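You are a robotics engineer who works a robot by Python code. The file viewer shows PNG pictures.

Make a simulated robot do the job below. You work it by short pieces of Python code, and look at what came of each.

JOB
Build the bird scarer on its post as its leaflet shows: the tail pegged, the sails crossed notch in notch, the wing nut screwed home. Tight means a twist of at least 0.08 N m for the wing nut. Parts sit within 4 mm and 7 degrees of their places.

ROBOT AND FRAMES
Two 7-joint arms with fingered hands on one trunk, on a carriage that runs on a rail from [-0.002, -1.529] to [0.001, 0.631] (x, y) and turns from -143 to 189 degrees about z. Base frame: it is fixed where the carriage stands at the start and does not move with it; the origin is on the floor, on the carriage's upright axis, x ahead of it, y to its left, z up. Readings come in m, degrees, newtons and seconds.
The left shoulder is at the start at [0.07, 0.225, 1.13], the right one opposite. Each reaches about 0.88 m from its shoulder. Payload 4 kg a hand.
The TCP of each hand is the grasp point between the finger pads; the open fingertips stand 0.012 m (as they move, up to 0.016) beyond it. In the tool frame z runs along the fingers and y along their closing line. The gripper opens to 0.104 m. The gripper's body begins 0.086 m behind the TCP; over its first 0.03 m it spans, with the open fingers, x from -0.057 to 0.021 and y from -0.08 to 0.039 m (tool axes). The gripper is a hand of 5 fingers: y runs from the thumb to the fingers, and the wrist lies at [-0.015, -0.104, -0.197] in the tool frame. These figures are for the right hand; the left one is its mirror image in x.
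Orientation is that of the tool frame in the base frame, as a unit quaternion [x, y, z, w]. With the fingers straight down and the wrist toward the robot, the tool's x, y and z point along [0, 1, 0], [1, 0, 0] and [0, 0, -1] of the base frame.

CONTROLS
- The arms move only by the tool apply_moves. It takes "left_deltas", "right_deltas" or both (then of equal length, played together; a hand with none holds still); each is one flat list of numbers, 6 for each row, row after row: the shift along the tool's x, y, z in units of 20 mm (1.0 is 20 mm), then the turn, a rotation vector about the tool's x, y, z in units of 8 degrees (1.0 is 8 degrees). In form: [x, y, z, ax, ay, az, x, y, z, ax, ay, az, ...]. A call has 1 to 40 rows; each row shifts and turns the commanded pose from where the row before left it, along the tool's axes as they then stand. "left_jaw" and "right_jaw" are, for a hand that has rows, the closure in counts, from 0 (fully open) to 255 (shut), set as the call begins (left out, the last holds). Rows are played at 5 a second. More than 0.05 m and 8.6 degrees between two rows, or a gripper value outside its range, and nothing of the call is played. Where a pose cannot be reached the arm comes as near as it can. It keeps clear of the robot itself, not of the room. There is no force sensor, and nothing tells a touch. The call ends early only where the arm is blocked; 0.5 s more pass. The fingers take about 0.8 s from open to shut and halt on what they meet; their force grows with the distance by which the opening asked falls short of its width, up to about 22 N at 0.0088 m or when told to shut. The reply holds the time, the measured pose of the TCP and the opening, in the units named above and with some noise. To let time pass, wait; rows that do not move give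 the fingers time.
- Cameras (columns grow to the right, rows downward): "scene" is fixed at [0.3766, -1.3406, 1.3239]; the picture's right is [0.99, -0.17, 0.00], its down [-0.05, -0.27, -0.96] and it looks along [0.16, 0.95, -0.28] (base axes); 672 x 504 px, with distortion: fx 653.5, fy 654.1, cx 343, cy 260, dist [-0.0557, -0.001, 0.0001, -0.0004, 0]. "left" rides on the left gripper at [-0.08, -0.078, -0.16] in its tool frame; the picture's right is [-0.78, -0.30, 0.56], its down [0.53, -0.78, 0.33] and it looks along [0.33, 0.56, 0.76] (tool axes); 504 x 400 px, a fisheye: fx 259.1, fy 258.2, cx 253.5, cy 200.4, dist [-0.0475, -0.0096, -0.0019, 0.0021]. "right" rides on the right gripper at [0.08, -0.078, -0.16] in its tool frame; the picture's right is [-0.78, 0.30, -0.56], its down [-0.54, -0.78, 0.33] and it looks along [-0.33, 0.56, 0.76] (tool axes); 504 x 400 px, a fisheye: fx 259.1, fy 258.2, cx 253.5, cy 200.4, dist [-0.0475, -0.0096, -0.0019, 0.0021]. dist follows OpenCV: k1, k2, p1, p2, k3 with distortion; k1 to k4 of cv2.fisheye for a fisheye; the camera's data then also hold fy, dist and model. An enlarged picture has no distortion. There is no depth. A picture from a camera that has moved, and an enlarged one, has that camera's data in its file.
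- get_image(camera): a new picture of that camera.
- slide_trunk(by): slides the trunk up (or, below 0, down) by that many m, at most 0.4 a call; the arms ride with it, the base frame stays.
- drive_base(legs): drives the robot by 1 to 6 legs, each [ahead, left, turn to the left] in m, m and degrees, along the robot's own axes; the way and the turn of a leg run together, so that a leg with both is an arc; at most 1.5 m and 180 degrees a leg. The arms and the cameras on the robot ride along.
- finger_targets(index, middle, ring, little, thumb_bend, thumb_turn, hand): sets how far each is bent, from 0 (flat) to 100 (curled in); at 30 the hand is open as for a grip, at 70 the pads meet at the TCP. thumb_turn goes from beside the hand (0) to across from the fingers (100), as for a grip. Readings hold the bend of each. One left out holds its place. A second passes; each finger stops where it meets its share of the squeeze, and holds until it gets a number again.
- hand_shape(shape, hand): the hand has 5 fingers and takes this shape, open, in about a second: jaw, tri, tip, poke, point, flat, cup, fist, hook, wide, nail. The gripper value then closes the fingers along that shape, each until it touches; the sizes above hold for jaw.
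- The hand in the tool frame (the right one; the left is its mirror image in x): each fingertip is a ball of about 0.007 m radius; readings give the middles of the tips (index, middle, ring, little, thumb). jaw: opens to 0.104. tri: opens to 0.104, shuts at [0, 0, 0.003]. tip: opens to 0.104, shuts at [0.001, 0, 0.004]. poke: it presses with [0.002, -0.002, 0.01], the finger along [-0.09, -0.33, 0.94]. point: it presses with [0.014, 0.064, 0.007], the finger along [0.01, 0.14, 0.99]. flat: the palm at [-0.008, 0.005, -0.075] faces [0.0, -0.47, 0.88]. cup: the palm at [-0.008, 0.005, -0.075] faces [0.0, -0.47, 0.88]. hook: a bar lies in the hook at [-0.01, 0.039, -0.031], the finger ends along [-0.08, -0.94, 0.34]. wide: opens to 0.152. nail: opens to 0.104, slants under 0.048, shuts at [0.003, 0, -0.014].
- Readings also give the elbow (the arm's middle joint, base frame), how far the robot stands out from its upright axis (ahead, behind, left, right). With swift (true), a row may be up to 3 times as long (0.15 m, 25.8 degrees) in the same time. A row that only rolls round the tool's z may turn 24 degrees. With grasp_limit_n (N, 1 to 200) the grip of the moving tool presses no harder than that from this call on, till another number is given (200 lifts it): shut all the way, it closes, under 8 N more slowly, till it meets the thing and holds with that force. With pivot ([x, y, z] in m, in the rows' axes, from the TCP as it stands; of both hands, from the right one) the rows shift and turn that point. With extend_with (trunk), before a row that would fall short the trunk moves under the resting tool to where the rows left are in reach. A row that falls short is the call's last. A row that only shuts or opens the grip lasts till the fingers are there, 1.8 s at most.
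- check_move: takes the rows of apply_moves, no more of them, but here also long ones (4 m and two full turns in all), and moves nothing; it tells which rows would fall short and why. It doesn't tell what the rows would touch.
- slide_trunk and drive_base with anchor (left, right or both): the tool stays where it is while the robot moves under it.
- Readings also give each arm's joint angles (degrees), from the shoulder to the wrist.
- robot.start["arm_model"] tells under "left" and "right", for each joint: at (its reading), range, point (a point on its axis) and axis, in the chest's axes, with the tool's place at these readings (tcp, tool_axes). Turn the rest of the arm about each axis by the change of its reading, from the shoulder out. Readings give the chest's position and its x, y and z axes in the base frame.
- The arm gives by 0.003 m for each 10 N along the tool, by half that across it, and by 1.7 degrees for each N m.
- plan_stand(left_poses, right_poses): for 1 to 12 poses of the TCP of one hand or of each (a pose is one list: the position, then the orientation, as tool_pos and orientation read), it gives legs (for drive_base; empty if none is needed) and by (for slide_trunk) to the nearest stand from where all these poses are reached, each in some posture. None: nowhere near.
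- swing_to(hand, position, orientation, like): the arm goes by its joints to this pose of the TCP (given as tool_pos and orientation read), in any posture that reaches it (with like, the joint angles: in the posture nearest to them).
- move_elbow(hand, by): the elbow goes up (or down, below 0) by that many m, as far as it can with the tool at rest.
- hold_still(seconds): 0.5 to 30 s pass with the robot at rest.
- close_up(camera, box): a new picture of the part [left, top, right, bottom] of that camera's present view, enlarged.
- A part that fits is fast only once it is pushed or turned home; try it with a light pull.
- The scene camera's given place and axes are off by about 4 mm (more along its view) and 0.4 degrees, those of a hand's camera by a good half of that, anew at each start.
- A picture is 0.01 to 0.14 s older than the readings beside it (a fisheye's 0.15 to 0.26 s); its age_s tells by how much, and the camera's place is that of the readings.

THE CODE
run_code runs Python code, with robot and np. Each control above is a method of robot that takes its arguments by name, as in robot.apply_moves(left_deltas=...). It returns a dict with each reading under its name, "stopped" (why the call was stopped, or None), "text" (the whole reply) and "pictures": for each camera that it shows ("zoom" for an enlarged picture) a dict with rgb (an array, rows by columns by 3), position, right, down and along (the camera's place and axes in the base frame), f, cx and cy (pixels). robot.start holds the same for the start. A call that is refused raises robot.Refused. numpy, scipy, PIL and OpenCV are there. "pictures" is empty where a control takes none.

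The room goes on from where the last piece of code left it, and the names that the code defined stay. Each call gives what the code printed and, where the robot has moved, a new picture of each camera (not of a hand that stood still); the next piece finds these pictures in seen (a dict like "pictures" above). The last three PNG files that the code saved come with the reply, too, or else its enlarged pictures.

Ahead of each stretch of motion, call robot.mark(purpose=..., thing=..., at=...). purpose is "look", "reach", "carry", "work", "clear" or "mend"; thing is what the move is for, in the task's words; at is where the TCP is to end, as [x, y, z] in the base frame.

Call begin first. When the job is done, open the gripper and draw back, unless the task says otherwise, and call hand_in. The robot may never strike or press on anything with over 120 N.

Request:
begin()

```text
The code runs in /workdir/runs/start0.
t: 0.0
left_tool_pos: [0.6223, 0.1005, 1.1249]
left_orientation: [0.707, 0.707, 0.0, 0.0]
left_gripper_width: 0.1033
left_shape: jaw
left_bend: [30.0, 30.0, 30.0, 30.0, 30.0, 97.0]
left_fingertips: [[-0.0052, 0.0575, 0.003], [0.0118, 0.0591, 0.004], [0.0281, 0.06, 0.0006], [0.0424, 0.0571, -0.0186], [0.0002, -0.0588, 0.0025]]
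left_joint angles: [95.3, 26.5, -63.6, 89.1, 61.4, -99.2, 53.6]
left_elbow: [0.3806, 0.3608, 1.169]
right_tool_pos: [0.3942, -0.3404, 1.1129]
right_orientation: [0.707, 0.708, 0.0, -0.001]
right_gripper_width: 0.1037
right_shape: jaw
right_bend: [30.0, 30.0, 30.0, 30.0, 30.0, 97.0]
right_fingertips: [[0.0061, 0.0579, 0.0026], [-0.0107, 0.0599, 0.0041], [-0.0282, 0.0596, 0.0], [-0.0426, 0.0576, -0.0187], [-0.0006, -0.0589, 0.0027]]
right_joint angles: [20.5, 102.3, 13.0, 130.6, 96.6, -79.4, 43.1]
right_elbow: [0.0611, -0.556, 1.2119]
trunk travel left (down, up): [-0.625, 0.315]
robot x, y, heading: [0.0006, -0.0001, 0.0]
stands out: [0.697, 0.228, 0.851, 1.749]
chest position: [0.0011, 0.0007, 1.13]
chest axes: [[1.0, 0.0, 0.0], [0.0, 1.0, 0.0], [0.0, 0.0, 1.0]]
at 0 s; pictures: scene, right, left
```

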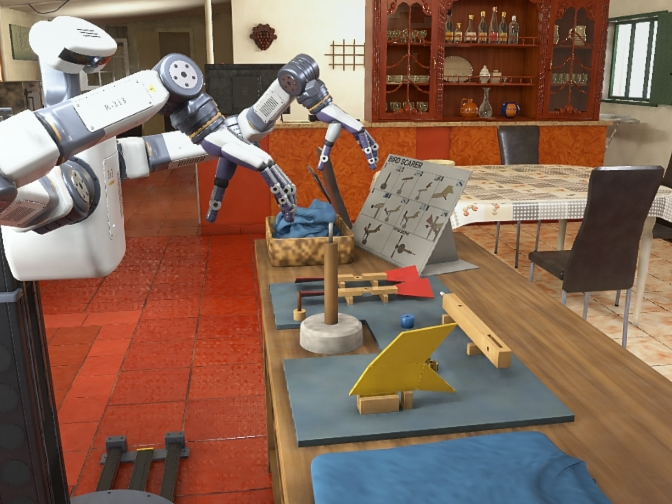

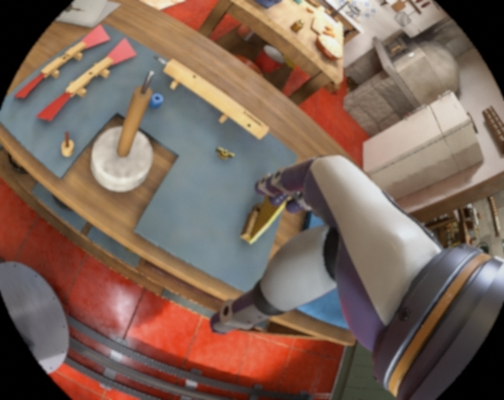

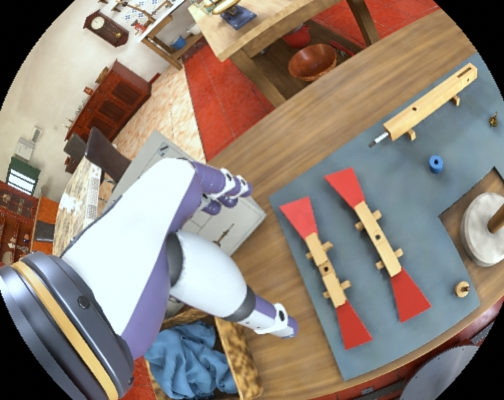

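```python
from PIL import Image
import cv2
print(robot.start.keys())
for k,v in robot.start['pictures'].items():
    print(k,{a:b for a,b in v.items() if a!='rgb'})
print(robot.start['arm_model'])
r=robot.close_up(camera='scene',box=[345,145,485,280])
print(r['text'])
print({a:b for a,b in r['pictures']['zoom'].items() if a!='rgb'}, r['pictures']['zoom']['rgb'].shape)
```

```text
dict_keys(['stopped', 'text', 't', 'left_tool_pos', 'left_orientation', 'left_gripper_width', 'left_shape', 'left_bend', 'left_fingertips', 'left_joint angles', 'left_elbow', 'right_tool_pos', 'right_orientation', 'right_gripper_width', 'right_shape', 'right_bend', 'right_fingertips', 'right_joint angles', 'right_elbow', 'trunk travel left (down, up)', 'robot x, y, heading', 'stands out', 'chest position', 'chest axes', 'pictures', 'arm_model'])
scene {'position': array([ 0.3766, -1.3406,  1.3239]), 'right': array([ 0.9861, -0.1659,  0.    ]), 'down': array([-0.0456, -0.2713, -0.9614]), 'along': array([ 0.1595,  0.9481, -0.2751]), 'f': 653.5, 'cx': 343.0, 'cy': 260.0, 'fy': 654.1, 'dist': array([-0.0557, -0.001 ,  0.0001, -0.0004,  0.    ]), 'model': 'radial', 'age_s': 0.083}
right {'position': array([ 0.3168, -0.2592,  1.2736]), 'right': array([ 0.2946, -0.7767,  0.5567]), 'down': array([-0.7782, -0.5332, -0.332 ]), 'along': array([ 0.5547, -0.3354, -0.7615]), 'f': 259.1, 'cx': 253.5, 'cy': 200.4, 'fy': 258.2, 'dist': array([-0.0475, -0.0096, -0.0019,  0.0021]), 'model': 'fisheye', 'age_s': 0.224}
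left {'position': array([0.5439, 0.0201, 1.2841]), 'right': array([-0.2946, -0.7762, -0.5575]), 'down': array([-0.7763,  0.5345, -0.334 ]), 'along': array([ 0.5573,  0.3344, -0.76  ]), 'f': 259.1, 'cx': 253.5, 'cy': 200.4, 'fy': 258.2, 'dist': array([-0.0475, -0.0096, -0.0019,  0.0021]), 'model': 'fisheye', 'age_s': 0.19}
{'left': {'at': [95.3, 26.5, -63.64, 89.07, 61.37, -99.22, 53.6], 'range': [[-66.0, 170.0], [-23.0, 147.0], [-147.0, 147.0], [2.0, 144.0], [-164.0, 164.0], [-115.0, 115.0], [-172.0, 172.0]], 'point': [[0.07, 0.155, 0.0], [0.07, 0.225, 0.0], [0.1609, 0.2705, 0.0084], [0.3801, 0.3607, 0.0377], [0.4358, 0.2885, 0.0884], [0.5166, 0.1156, 0.1929], [0.5497, 0.1156, 0.149]], 'axis': [[0.0, -1.0, 0.0], [-0.0924, 0.0, 0.9957], [-0.8911, -0.4462, -0.0827], [0.2801, -0.3974, -0.8739], [-0.3714, 0.7946, -0.4803], [-0.6428, -0.5933, -0.4845], [-0.6018, -0.0001, 0.7986]], 'slides': [False, False, False, False, False, False, False], 'tcp': [0.6211, 0.1006, -0.0043], 'tool_axes': [[0.0, 1.0, 0.0001], [1.0, 0.0, 0.0], [0.0, 0.0001, -1.0]]}, 'right': {'at': [20.49, 102.33, 13.01, 130.61, 96.58, -79.44, 43.14], 'range': [[-66.0, 170.0], [-23.0, 147.0], [-147.0, 147.0], [2.0, 144.0], [-164.0, 164.0], [-115.0, 115.0], [-172.0, 172.0]], 'point': [[0.07, -0.155, 0.0], [0.07, -0.225, 0.0], [0.0623, -0.3247, 0.0204], [0.0613, -0.5562, 0.079], [0.1409, -0.5016, 0.1183], [0.2896, -0.3553, 0.1804], [0.3227, -0.3553, 0.1365]], 'axis': [[0.0, -1.0, 0.0], [-0.9367, 0.0, -0.3501], [-0.0748, -0.9769, 0.2001], [-0.5442, 0.2081, 0.8127], [0.6831, 0.6723, 0.2852], [0.5462, -0.7295, 0.4116], [0.6018, 0.0001, -0.7987]], 'slides': [False, False, False, False, False, False, False], 'tcp': [0.394, -0.3403, -0.0169], 'tool_axes': [[-0.0002, 1.0, -0.0001], [1.0, 0.0002, 0.0], [0.0, -0.0001, -1.0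]]}}
3.73 times; it has an f, cx and cy of its own
{'position': array([ 0.3766, -1.3406,  1.3239]), 'right': array([ 0.9861, -0.1659,  0.    ]), 'down': array([-0.0456, -0.2713, -0.9614]), 'along': array([ 0.1595,  0.9481, -0.2751]), 'f': 2438.6, 'cx': 66.0, 'cy': 430.6, 'age_s': 0.083} (506, 672, 3)
at 0 s; pictures: 002_zoom.png
```

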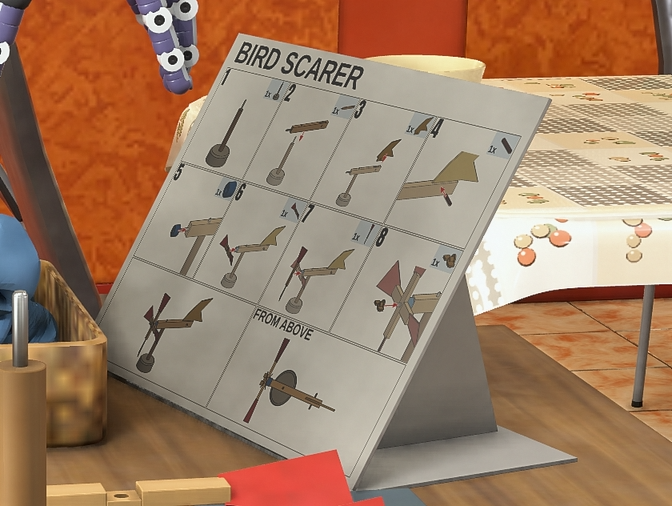

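```python
def zoom(cam,box):
    r=robot.close_up(camera=cam,box=box)
    return r['pictures']['zoom']
def save(img,name): Image.fromarray(np.asarray(img).astype(np.uint8)).save(name)
# get tiles at 6x and rectify leaflet
z0=r['pictures']['zoom']
corn=np.array([[238,34],[551,97],[353,489],[68,345]],float) # rough
def ray(p,u,v):
    x=(u-p['cx'])/p['f']; y=(v-p['cy'])/p.get('fy',p['f'])
    if p.get('model')=='radial':
        K=np.eye(3)
        x,y=cv2.undistortPoints(np.array([[[x,y]]],float),K,np.array(p['dist']))[0,0]
    elif p.get('model')=='fisheye':
        td=np.hypot(x,y); k=p['dist']; t=td
        for i in range(30):
            f=t*(1+k[0]*t**2+k[1]*t**4+k[2]*t**6+k[3]*t**8)-td
            df=1+3*k[0]*t**2+5*k[1]*t**4+7*k[2]*t**6+9*k[3]*t**8
            t-=f/df
        d=np.array([x/td*np.sin(t),y/td*np.sin(t),np.cos(t)]) if td>1e-9 else np.array([0,0,1.])
        return d[0]*p['right']+d[1]*p['down']+d[2]*p['along']
    d=x*p['right']+y*p['down']+p['along']
    return d/np.linalg.norm(d)
def proj(p,P):
    P=np.atleast_2d(P)-p['position']
    M=np.array([p['right'],p['down'],p['along']]).T
    c=np.linalg.solve(M,P.T).T
    if p.get('model')=='fisheye':
        rr=np.hypot(c[:,0],c[:,1]); t=np.arctan2(rr,c[:,2]);k=p['dist']
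        td=t*(1+k[0]*t**2+k[1]*t**4+k[2]*t**6+k[3]*t**8)
        x=c[:,0]/np.maximum(rr,1e-12)*td;y=c[:,1]/np.maximum(rr,1e-12)*td
    else:
        x=c[:,0]/c[:,2];y=c[:,1]/c[:,2]
        if p.get('model')=='radial':
            k=p['dist'];r2=x*x+y*y;s=1+k[0]*r2+k[1]*r2**2+k[4]*r2**3
            x,y=x*s+2*k[2]*x*y+k[3]*(r2+2*x*x),y*s+k[2]*(r2+2*y*y)+2*k[3]*x*y
    return np.stack([x*p['f']+p['cx'],y*p.get('fy',p['f'])+p['cy']],1)
def onz(p,u,v,z):
    d=ray(p,u,v);return p['position']+d*(z-p['position'][2])/d[2]
def tri(obs):
    A=np.zeros((3,3));b=np.zeros(3)
    for p,u,v in obs:
        d=ray(p,u,v);M=np.eye(3)-np.outer(d,d);A+=M;b+=M@p['position']
    X=np.linalg.solve(A,b)
    err=[np.linalg.norm(np.cross(X-p['position'],ray(p,u,v))) for p,u,v in obs]
    return X.round(4),np.round(err,4)
z1=zoom('scene',[365,158,477,242]); z2=zoom('scene',[352,190,464,274])
print(z1['f'],z2['f'])
def rect(z):
    pts=np.array([proj(z,z0['position']+ray(z0,*c))[0] for c in corn],np.float32)
    H=cv2.getPerspectiveTransform(pts,np.array([[0,0],[1500,0],[1500,1300],[0,1300]],np.float32))
    return cv2.warpPerspective(z['rgb'],H,(1500,1300),flags=cv2.INTER_CUBIC)
save(rect(z1),'a.png');save(rect(z2),'b.png')
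```

```text
3902.6 3908.5
at 0 s; pictures: a.png, b.png
```

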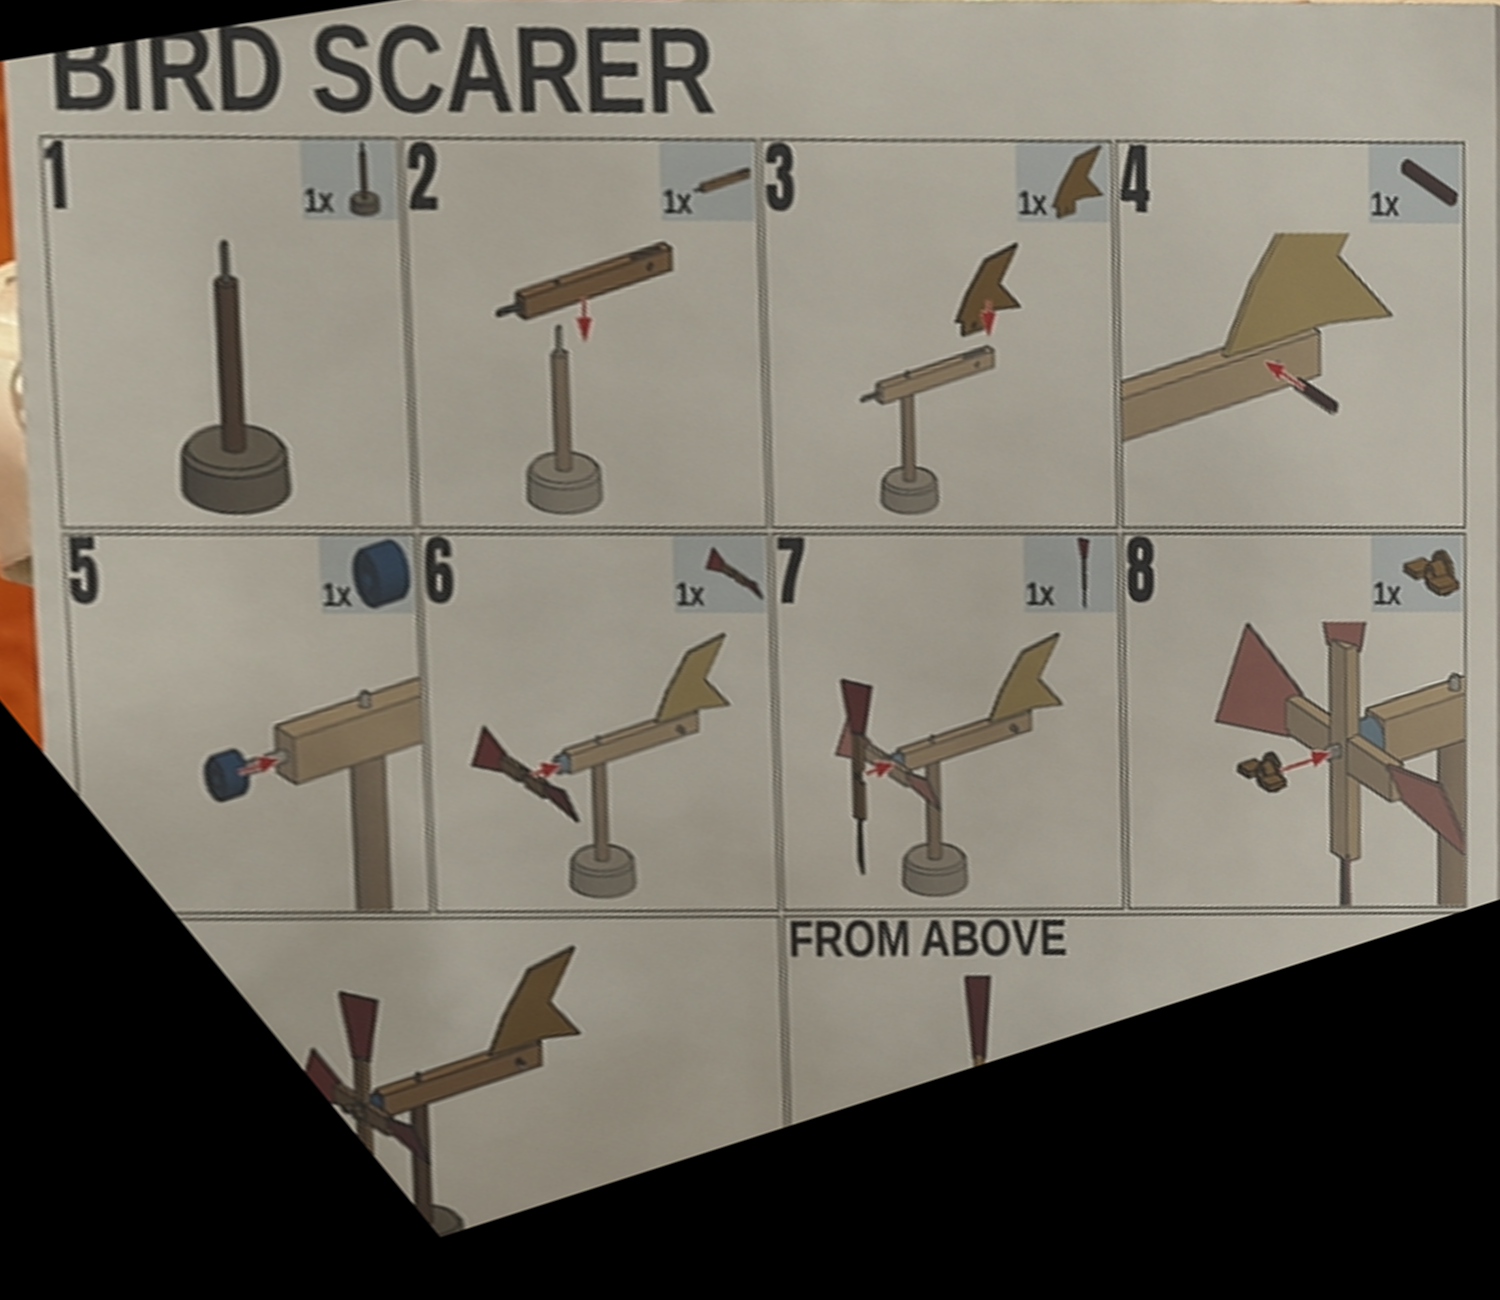

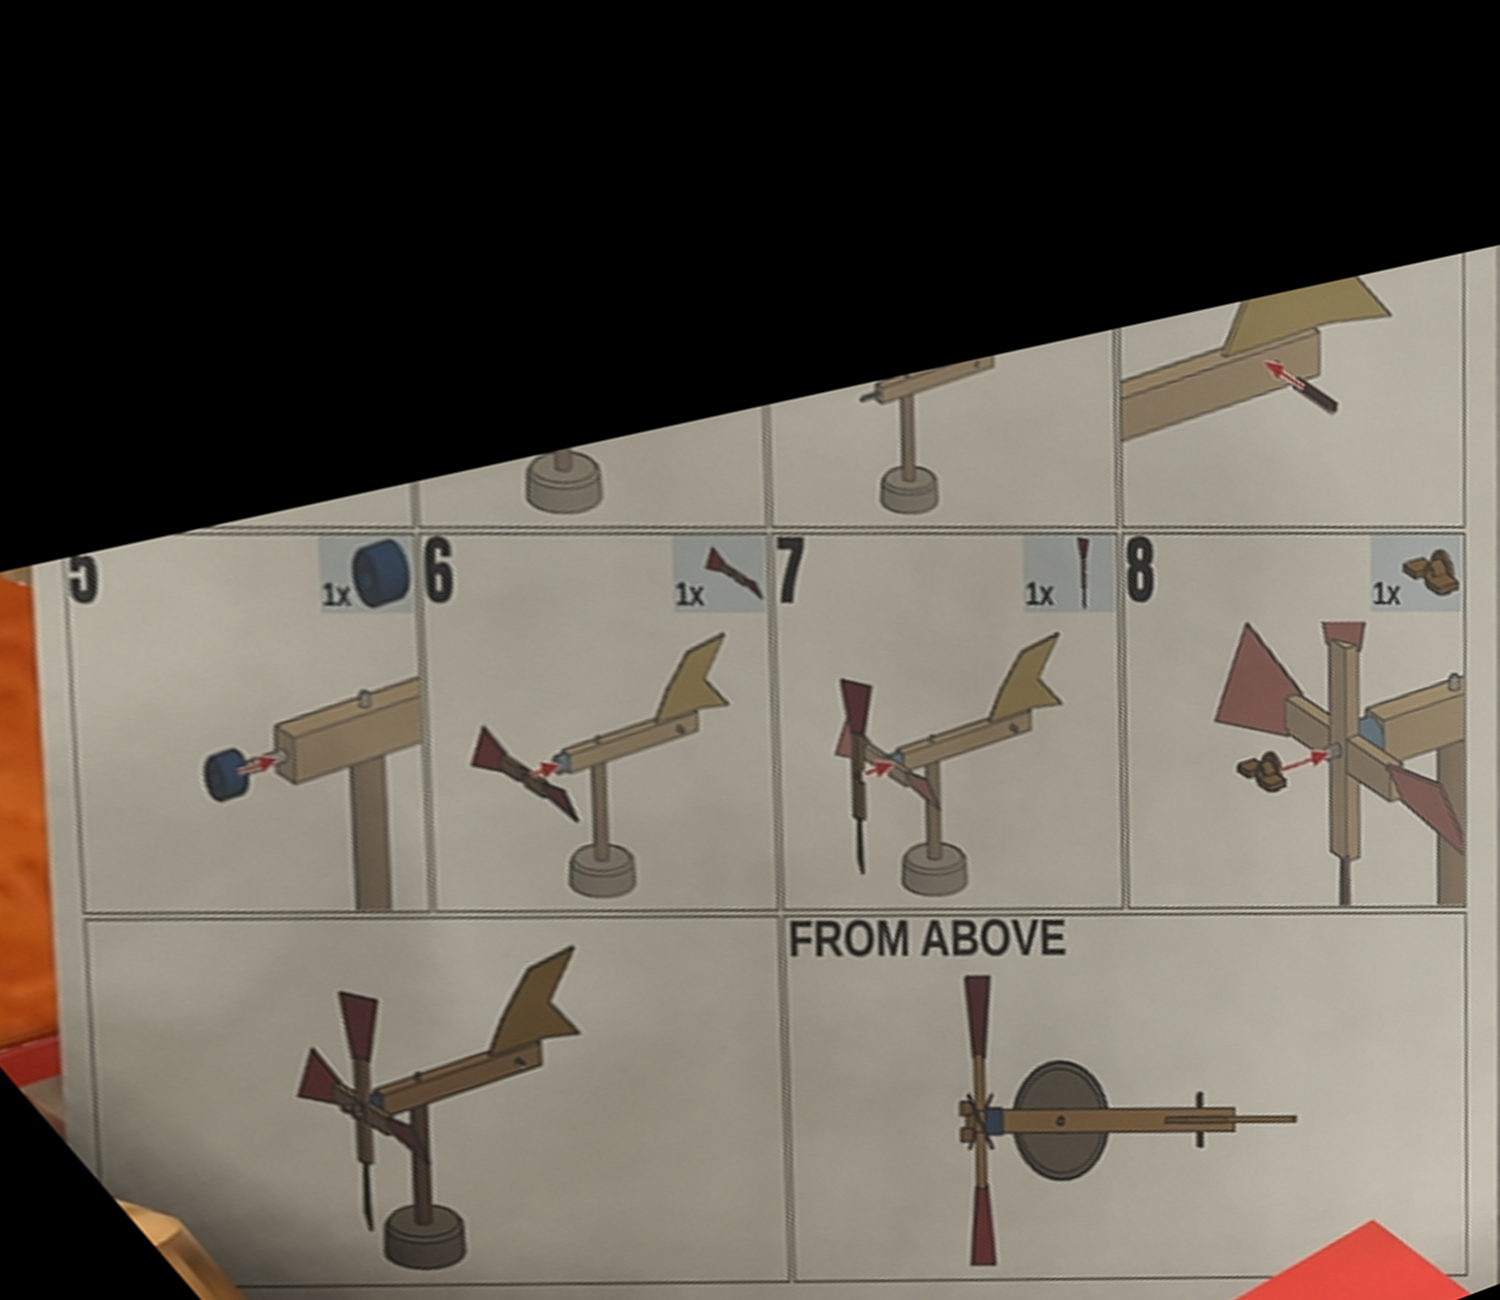

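```python
Z={}
Z['s_sail']=zoom('scene',[285,245,440,335])
Z['s_beam']=zoom('scene',[395,282,520,376])
Z['s_tail']=zoom('scene',[340,318,470,420])
for k in ['s_sail','s_beam','s_tail']:
    save(cv2.resize(Z[k]['rgb'],None,fx=2,fy=2,interpolation=cv2.INTER_CUBIC),k+'.png')
```

```text
at 0 s; pictures: s_sail.png, s_beam.png, s_tail.png
```

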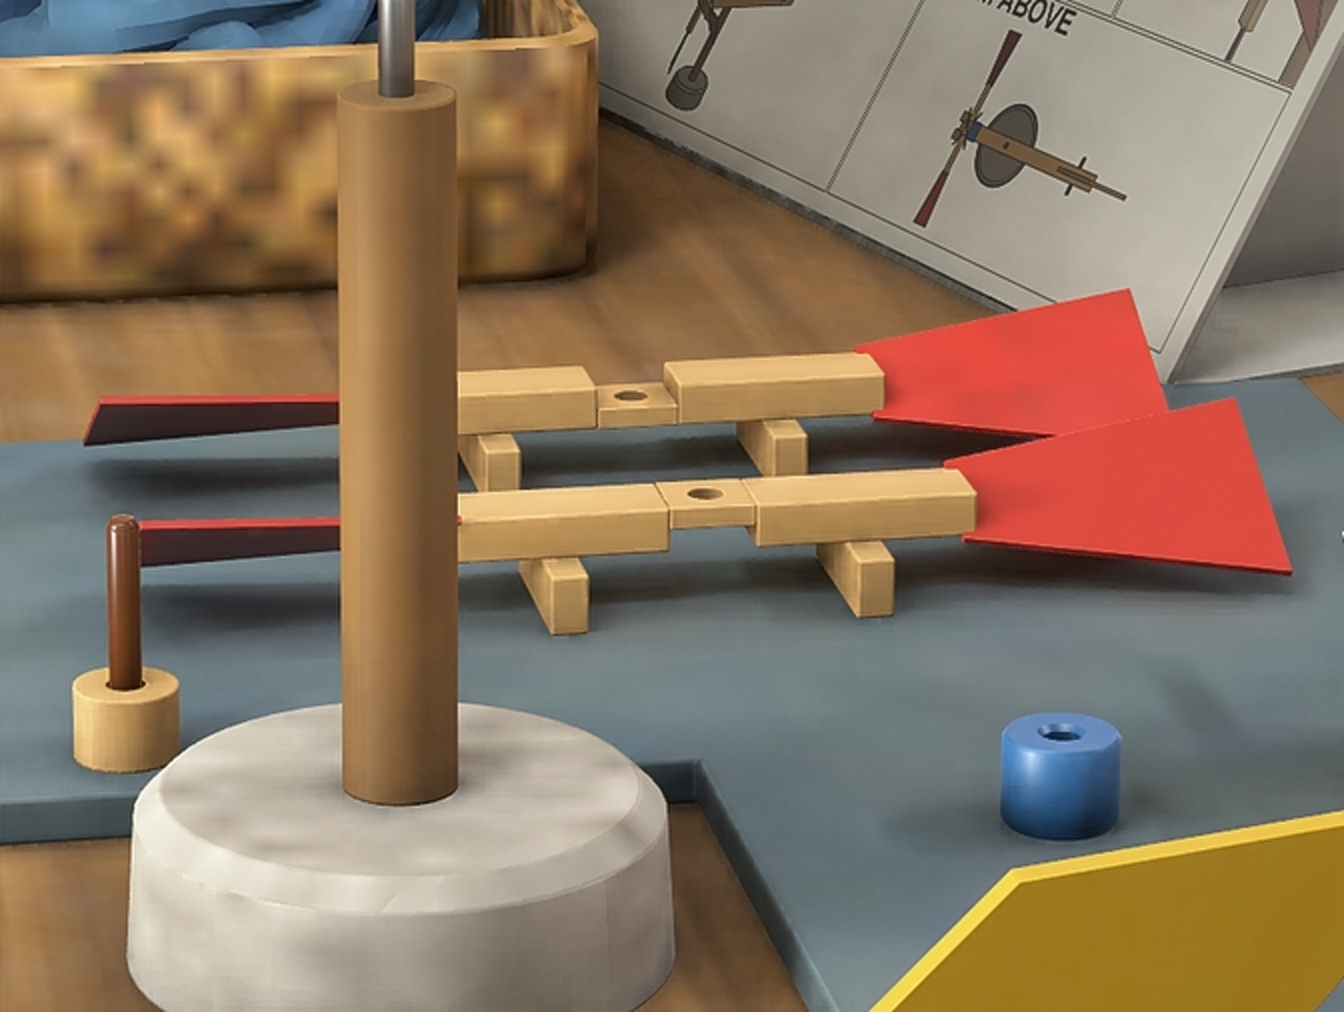

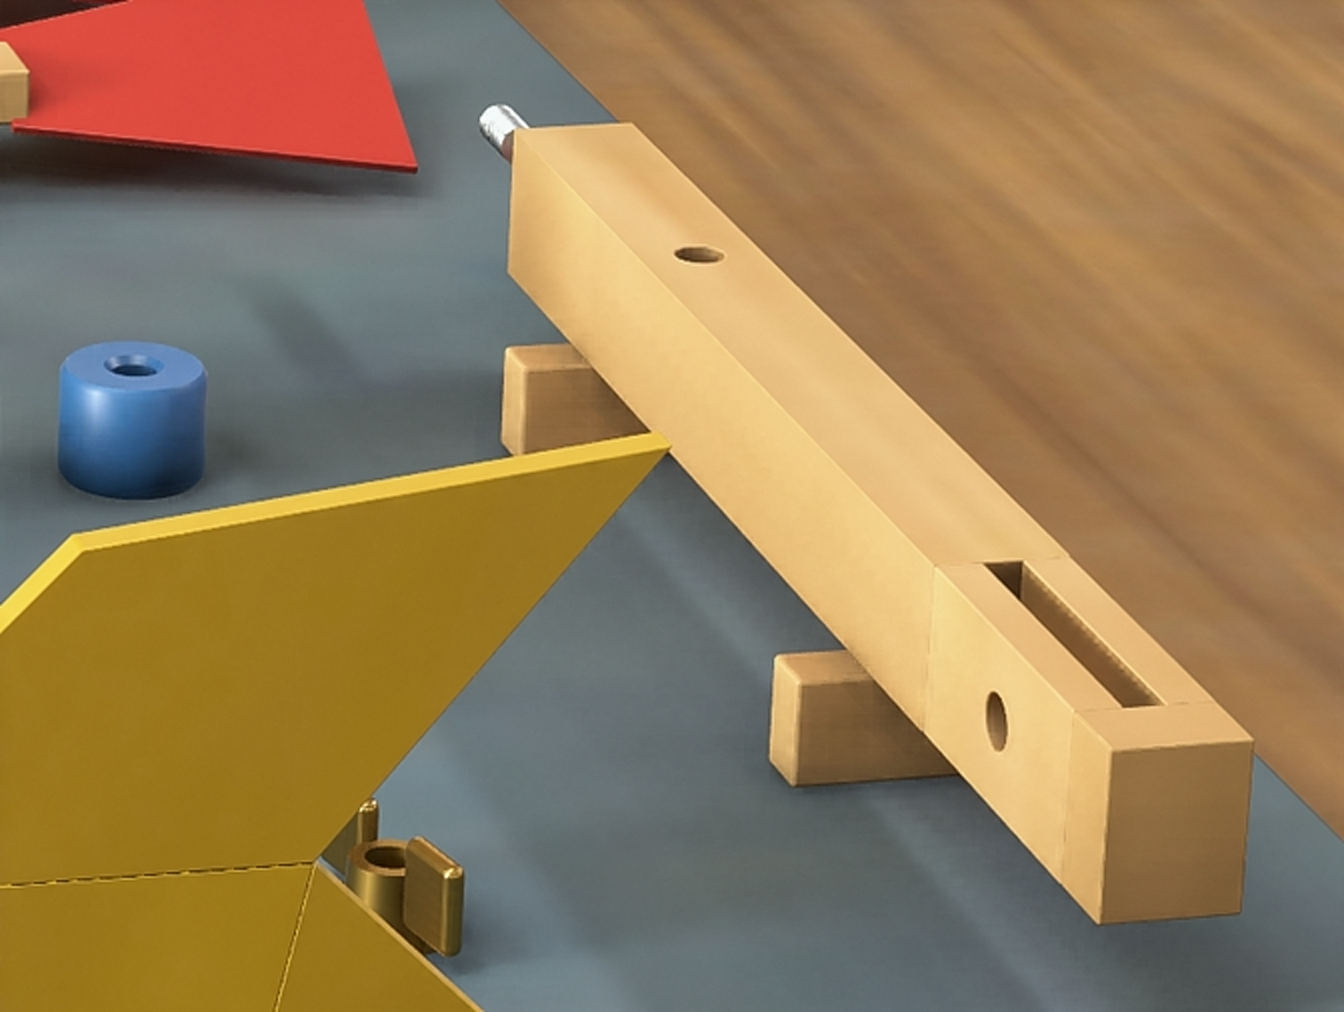

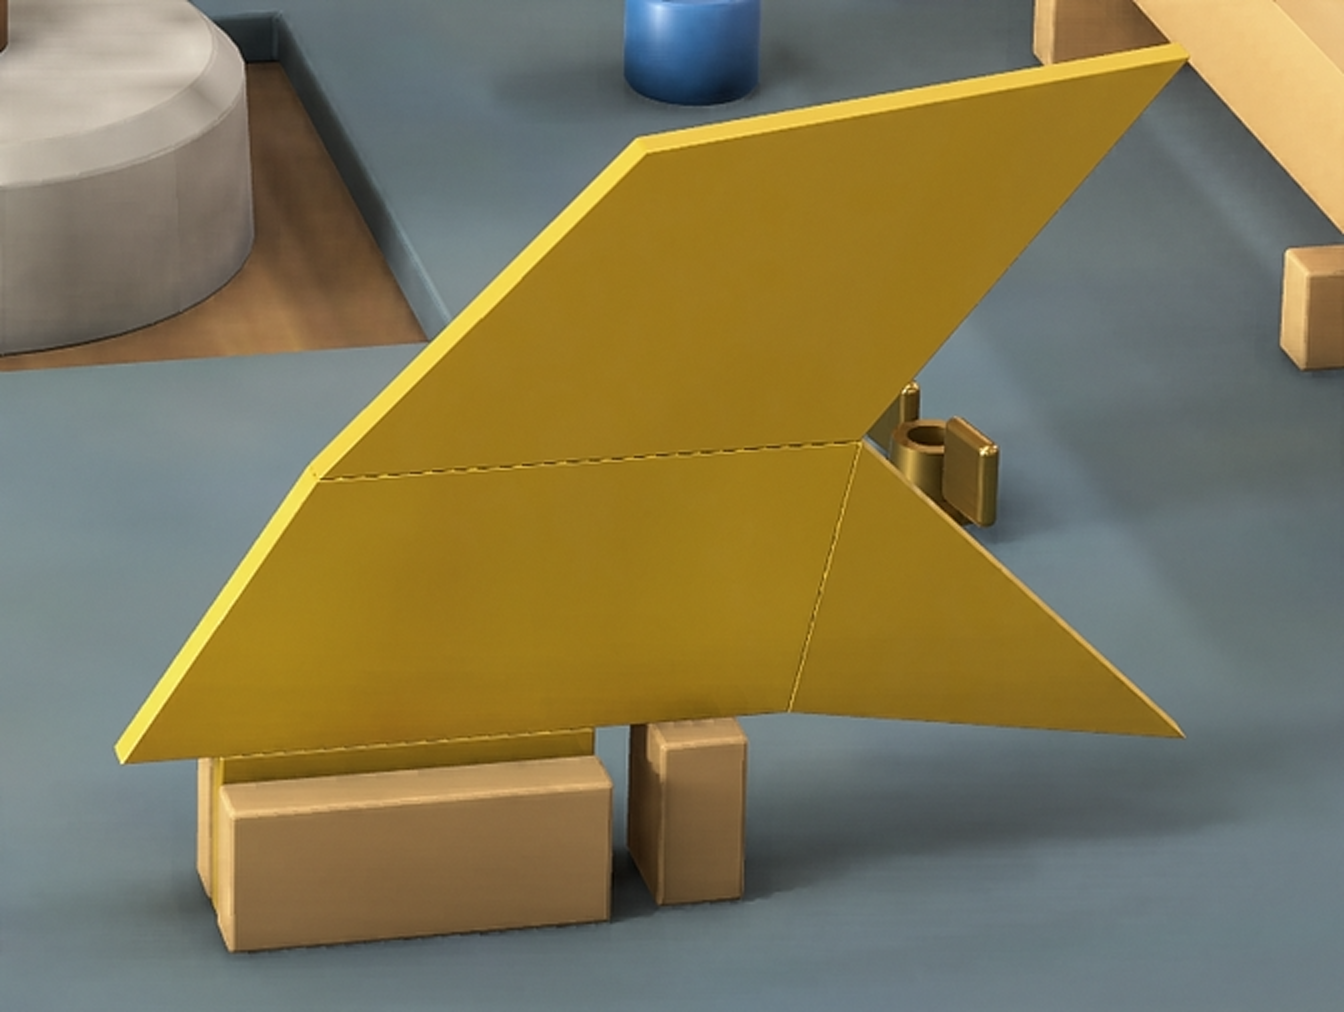

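```python
Z['l_sail']=zoom('left',[265,160,445,360])
Z['l_beam']=zoom('left',[360,50,504,180])
Z['l_post']=zoom('left',[420,170,504,310])
for k in ['l_sail','l_beam','l_post']:
    save(cv2.resize(Z[k]['rgb'],None,fx=2,fy=2,interpolation=cv2.INTER_CUBIC),k+'.png')
    print(k,{a:b for a,b in Z[k].items() if a!='rgb'}, Z[k]['rgb'].shape)
```

```text
l_sail {'position': array([0.5439, 0.0201, 1.2841]), 'right': array([-0.2946, -0.7762, -0.5575]), 'down': array([-0.7763,  0.5345, -0.334 ]), 'along': array([ 0.5573,  0.3344, -0.76  ]), 'f': 399.4, 'cx': -9.5, 'cy': 81.8, 'age_s': 0.19} (504, 504, 3)
l_beam {'position': array([0.5439, 0.0201, 1.2841]), 'right': array([-0.2946, -0.7762, -0.5575]), 'down': array([-0.7763,  0.5345, -0.334 ]), 'along': array([ 0.5573,  0.3344, -0.76  ]), 'f': 244.7, 'cx': -20.9, 'cy': 524.5, 'age_s': 0.19} (504, 504, 3)
l_post {'position': array([0.5439, 0.0201, 1.2841]), 'right': array([-0.2946, -0.7762, -0.5575]), 'down': array([-0.7763,  0.5345, -0.334 ]), 'along': array([ 0.5573,  0.3344, -0.76  ]), 'f': 214.5, 'cx': 43.9, 'cy': 43.9, 'age_s': 0.19} (504, 504, 3)
at 0 s; pictures: l_sail.png, l_beam.png, l_post.png
```

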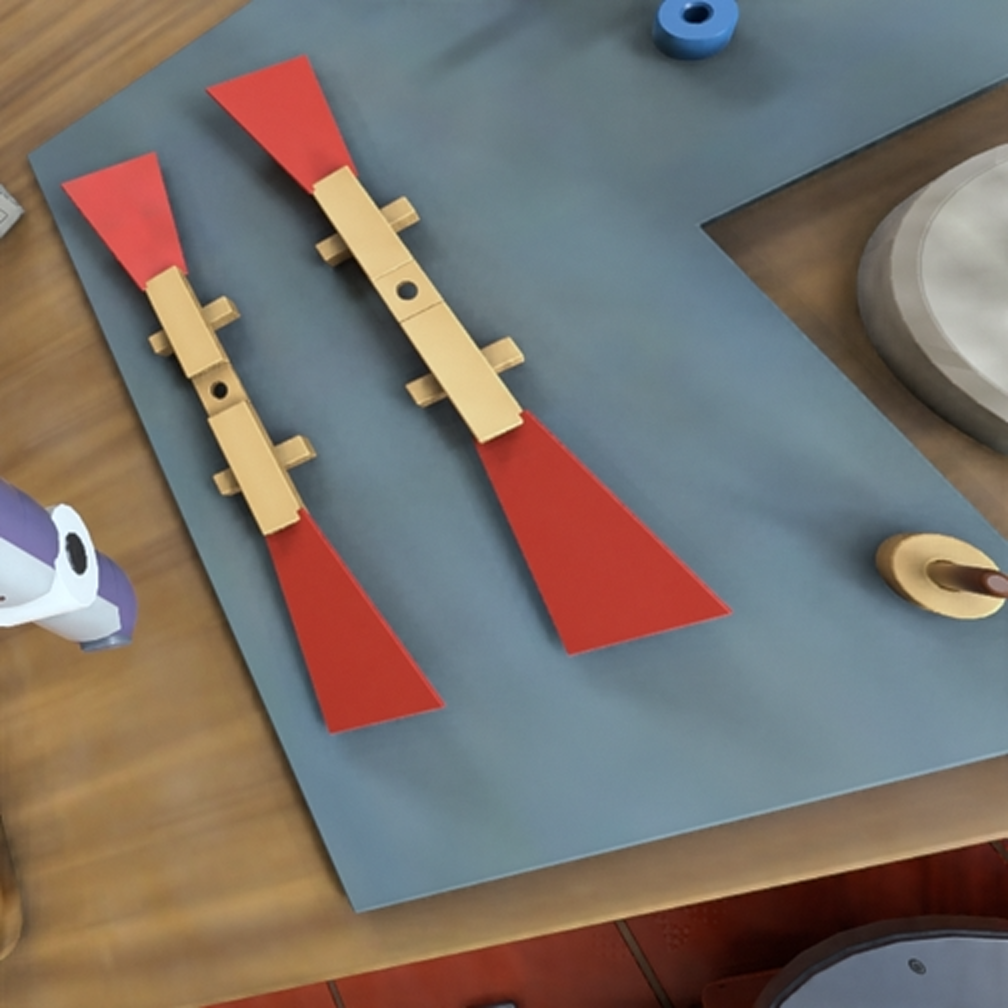

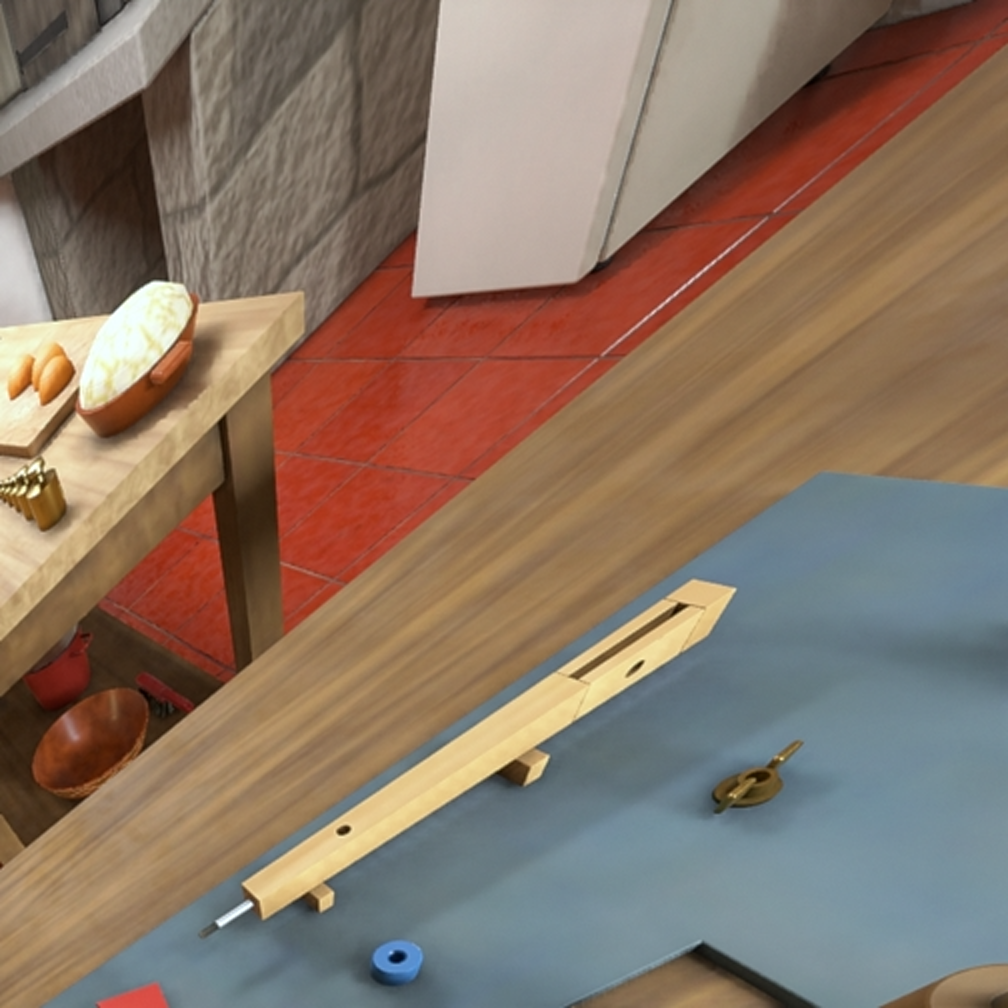

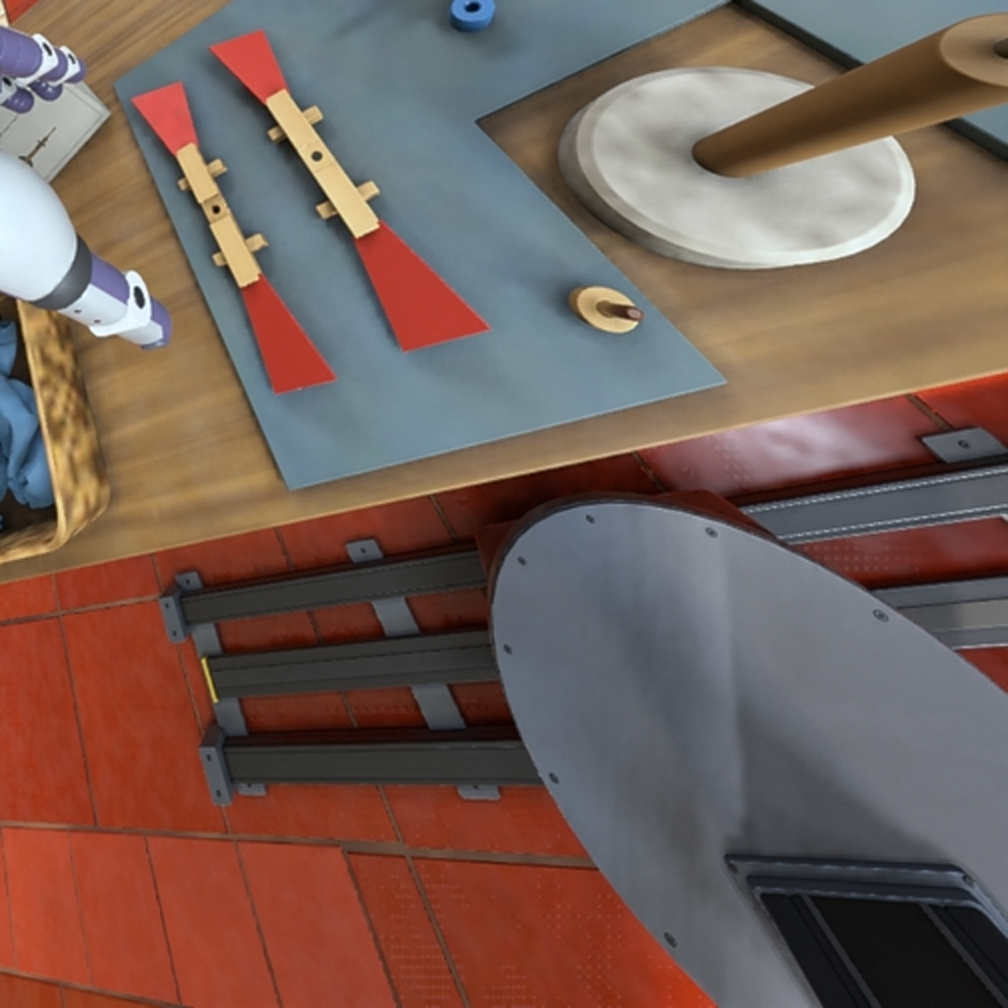

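```python
Z['r_tail']=zoom('right',[205,135,305,255])
Z['r_beam']=zoom('right',[145,45,280,170])
Z['r_post']=zoom('right',[45,60,175,200])
for k in ['r_tail','r_beam','r_post']:
    save(cv2.resize(Z[k]['rgb'],None,fx=2,fy=2,interpolation=cv2.INTER_CUBIC),k+'.png')
```

```text
at 0 s; pictures: r_tail.png, r_beam.png, r_post.png
```

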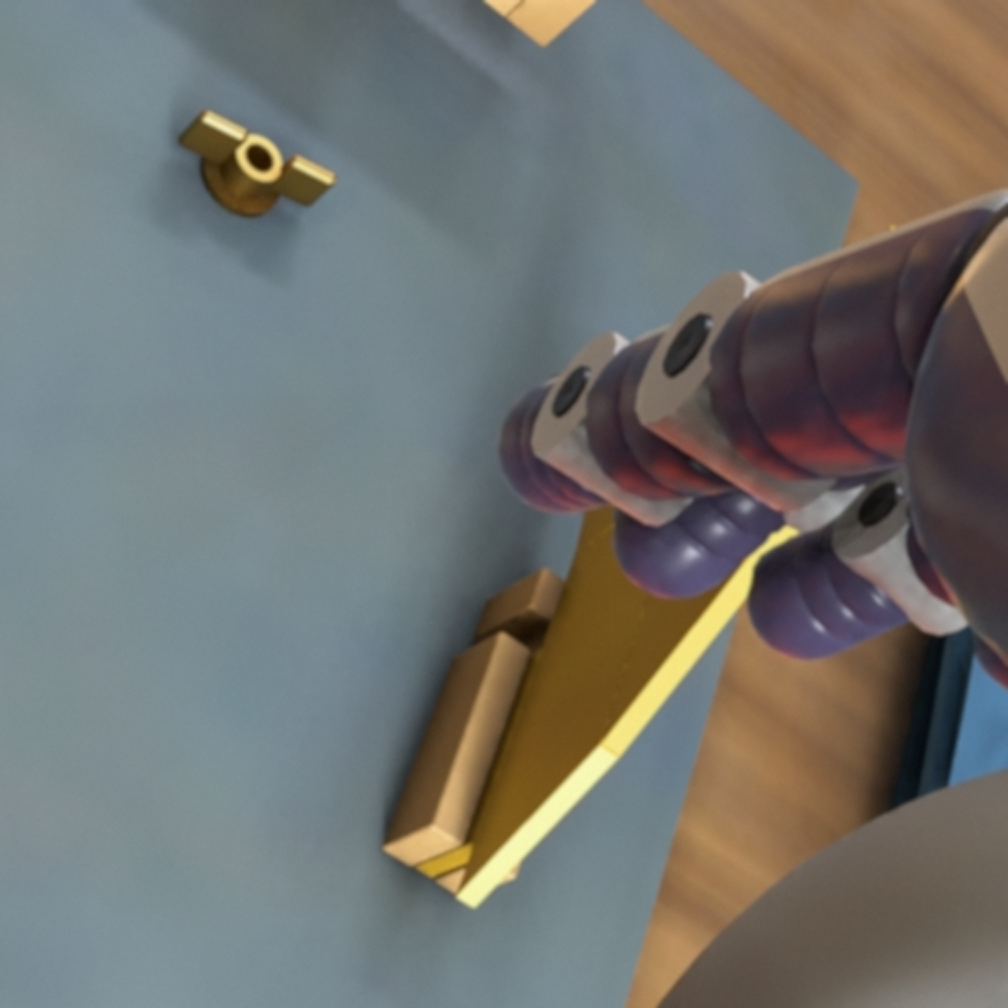

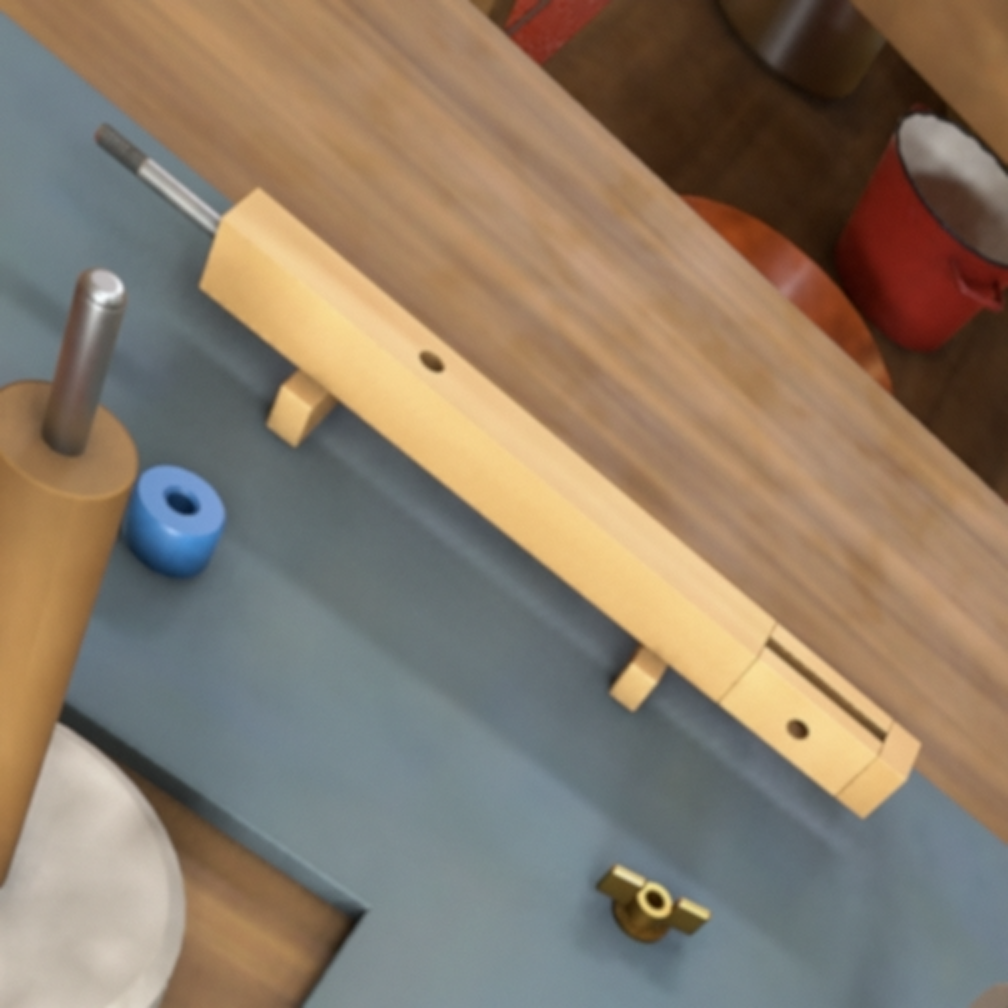

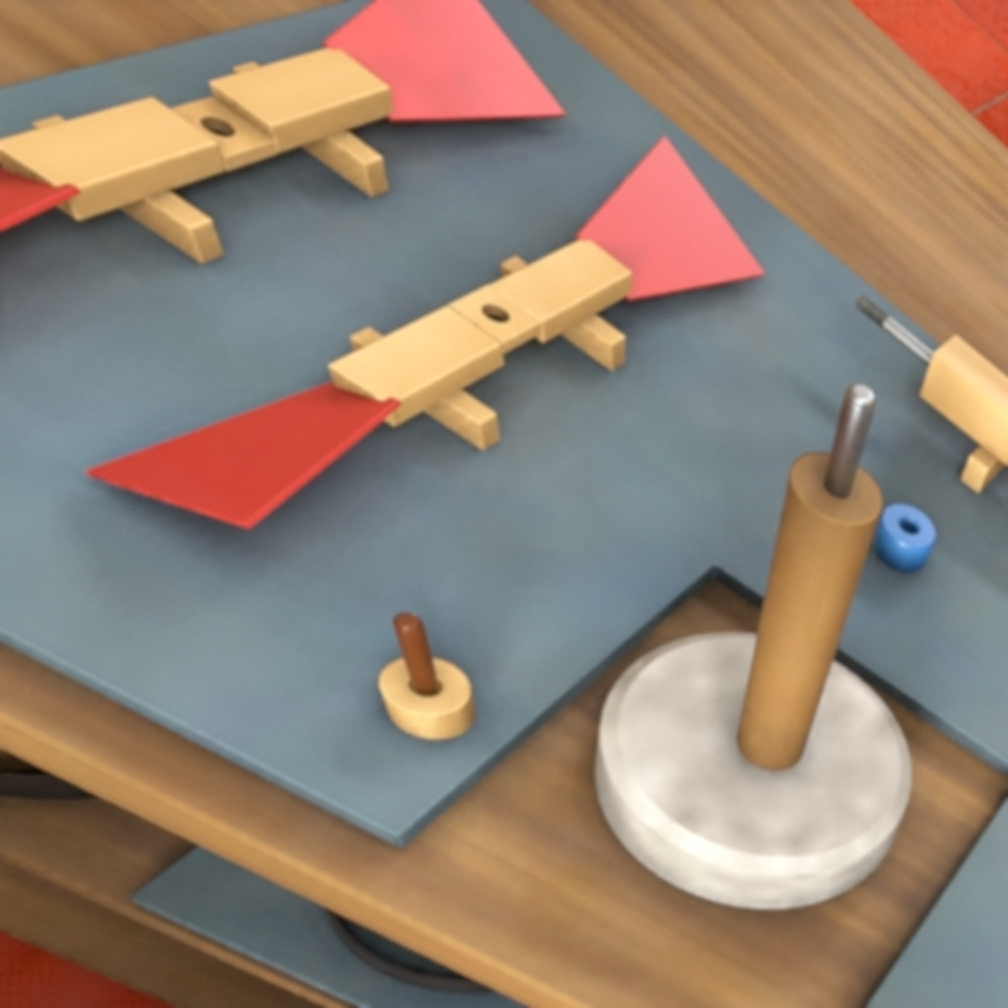

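```python
from scipy.spatial.transform import Rotation as Rot
from scipy.optimize import least_squares
np.set_printoptions(precision=4,suppress=True,linewidth=160)
def O(k,u,v,s=2): return (Z[k],(u+0.5)/s-0.5,(v+0.5)/s-0.5)
PTS={
'beam_hole':[('s_beam',699,254),('l_beam',343,830),('r_beam',431,361)],
'beam_side':[('s_beam',996,720),('l_beam',635,668),('r_beam',797,729)],
'spacer':[('s_beam',132,365),('l_sail',696,13),('r_beam',181,501)],
'sailA':[('s_sail',630,395),('l_sail',219,390),('r_post',218,126)],
'sailB':[('s_sail',705,493),('l_sail',407,290),('r_post',495,313)],
'peg':[('s_sail',123,519),('l_post',636,314),('r_post',405,620)],
'nut':[('s_beam',386,856),('l_beam',757,777),('r_tail',259,158)],
'matc':[('s_sail',699,761),('l_sail',698,226),('r_post',716,567)],
'beam_fl':[('s_beam',514,129),('l_beam',259,899),('r_beam',222,216)],
'beam_fr':[('s_beam',631,123),('l_beam',243,883),('r_beam',260,187)],
'beam_flb':[('s_beam',508,272),('l_beam',264,920),('r_beam',200,287)],
'beam_bl':[('s_beam',1112,751),('l_beam',737,589),('r_beam',906,779)],
'beam_br':[('s_beam',1253,741),('l_beam',694,579),('r_beam',921,743)],
'beam_blb':[('s_beam',1099,924),('l_beam',709,634),('r_beam',864,819)],
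'slot_fl':[('s_beam',934,567),('l_beam',588,684),('r_beam',764,648)],
'sB_t1':[('s_sail',1292,572),('l_sail',306,55),('r_post',764,273)],
'sB_t2':[('s_sail',1236,397),('l_sail',207,90),('r_post',666,137)],
'sA_t2':[('s_sail',1130,289),('l_sail',62,185)],
'sA_t3':[('s_sail',100,398),('l_sail',444,706)],
'sA_t4':[('s_sail',83,444),('l_sail',330,733)],
'sB_t3':[('l_sail',732,611),('r_post',249,525)],
'sB_t4':[('l_sail',569,655),('r_post',86,472)],
'axle_tip':[('s_beam',492,116),('l_beam',202,935),('r_beam',103,134)],
'tail_nose':[('s_tail',123,764),('r_tail',474,908)],
'tail_k':[('s_tail',319,481),('r_tail',619,755)],
}
for k,o in PTS.items(): print(k,*tri([O(*a) for a in o]))
Z['s_post']=zoom('scene',[280,212,392,296])
Z['s_base']=zoom('scene',[280,285,392,369])
Z['l_pin']=zoom('left',[450,160,504,260])
for k in ['s_post','s_base']:
    save(cv2.resize(Z[k]['rgb'],None,fx=2,fy=2,interpolation=cv2.INTER_CUBIC),k+'.png')
```

```text
beam_hole [ 0.8057 -0.1777  0.8803] [0.0026 0.002  0.0015]
beam_side [ 0.7933 -0.3587  0.8663] [0.0021 0.0014 0.0019]
spacer [ 0.7056 -0.1458  0.8527] [0.0035 0.0027 0.0015]
sailA [0.6544 0.1287 0.8527] [0.005  0.0046 0.0017]
sailB [0.6544 0.0229 0.8588] [0.0046 0.0039 0.0018]
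peg [ 0.4936 -0.0682  0.8924] [0.0054 0.0038 0.0023]
nut [ 0.6964 -0.3444  0.8434] [0.0023 0.0014 0.0016]
matc [ 0.6296 -0.0928  0.8299] [0.0047 0.0034 0.0016]
beam_fl [ 0.7944 -0.1027  0.8803] [0.0024 0.0019 0.0017]
beam_fr [ 0.8176 -0.1035  0.8804] [0.0028 0.0027 0.0015]
beam_flb [ 0.7934 -0.1032  0.8505] [0.0034 0.003  0.0017]
beam_bl [ 0.7934 -0.4039  0.8808] [0.0021 0.0016 0.0015]
beam_br [ 0.8168 -0.4038  0.8809] [0.0017 0.0014 0.0016]
beam_blb [ 0.7931 -0.4043  0.8517] [0.0021 0.0012 0.0018]
slot_fl [ 0.7947 -0.3285  0.8819] [0.001  0.002  0.0018]
sB_t1 [ 0.8058 -0.0046  0.8374] [0.0035 0.0034 0.0018]
sB_t2 [0.8059 0.0515 0.867 ] [0.0041 0.0043 0.0012]
sA_t2 [0.8063 0.1574 0.8657] [0.0044 0.0044]
sA_t3 [0.5046 0.0976 0.8703] [0.0049 0.0049]
sA_t4 [0.5045 0.1541 0.8394] [0.0051 0.0051]
sB_t3 [ 0.5013 -0.0069  0.8733] [0.0004 0.0004]
sB_t4 [0.5006 0.0493 0.8443] [0.0004 0.0004]
axle_tip [ 0.8049 -0.0564  0.8663] [0.0031 0.0025 0.0012]
tail_nose [ 0.5307 -0.4711  0.8592] [0.0024 0.0024]
tail_k [ 0.561  -0.4713  0.9038] [0.0021 0.0021]
at 0 s; pictures: s_post.png, s_base.png
```

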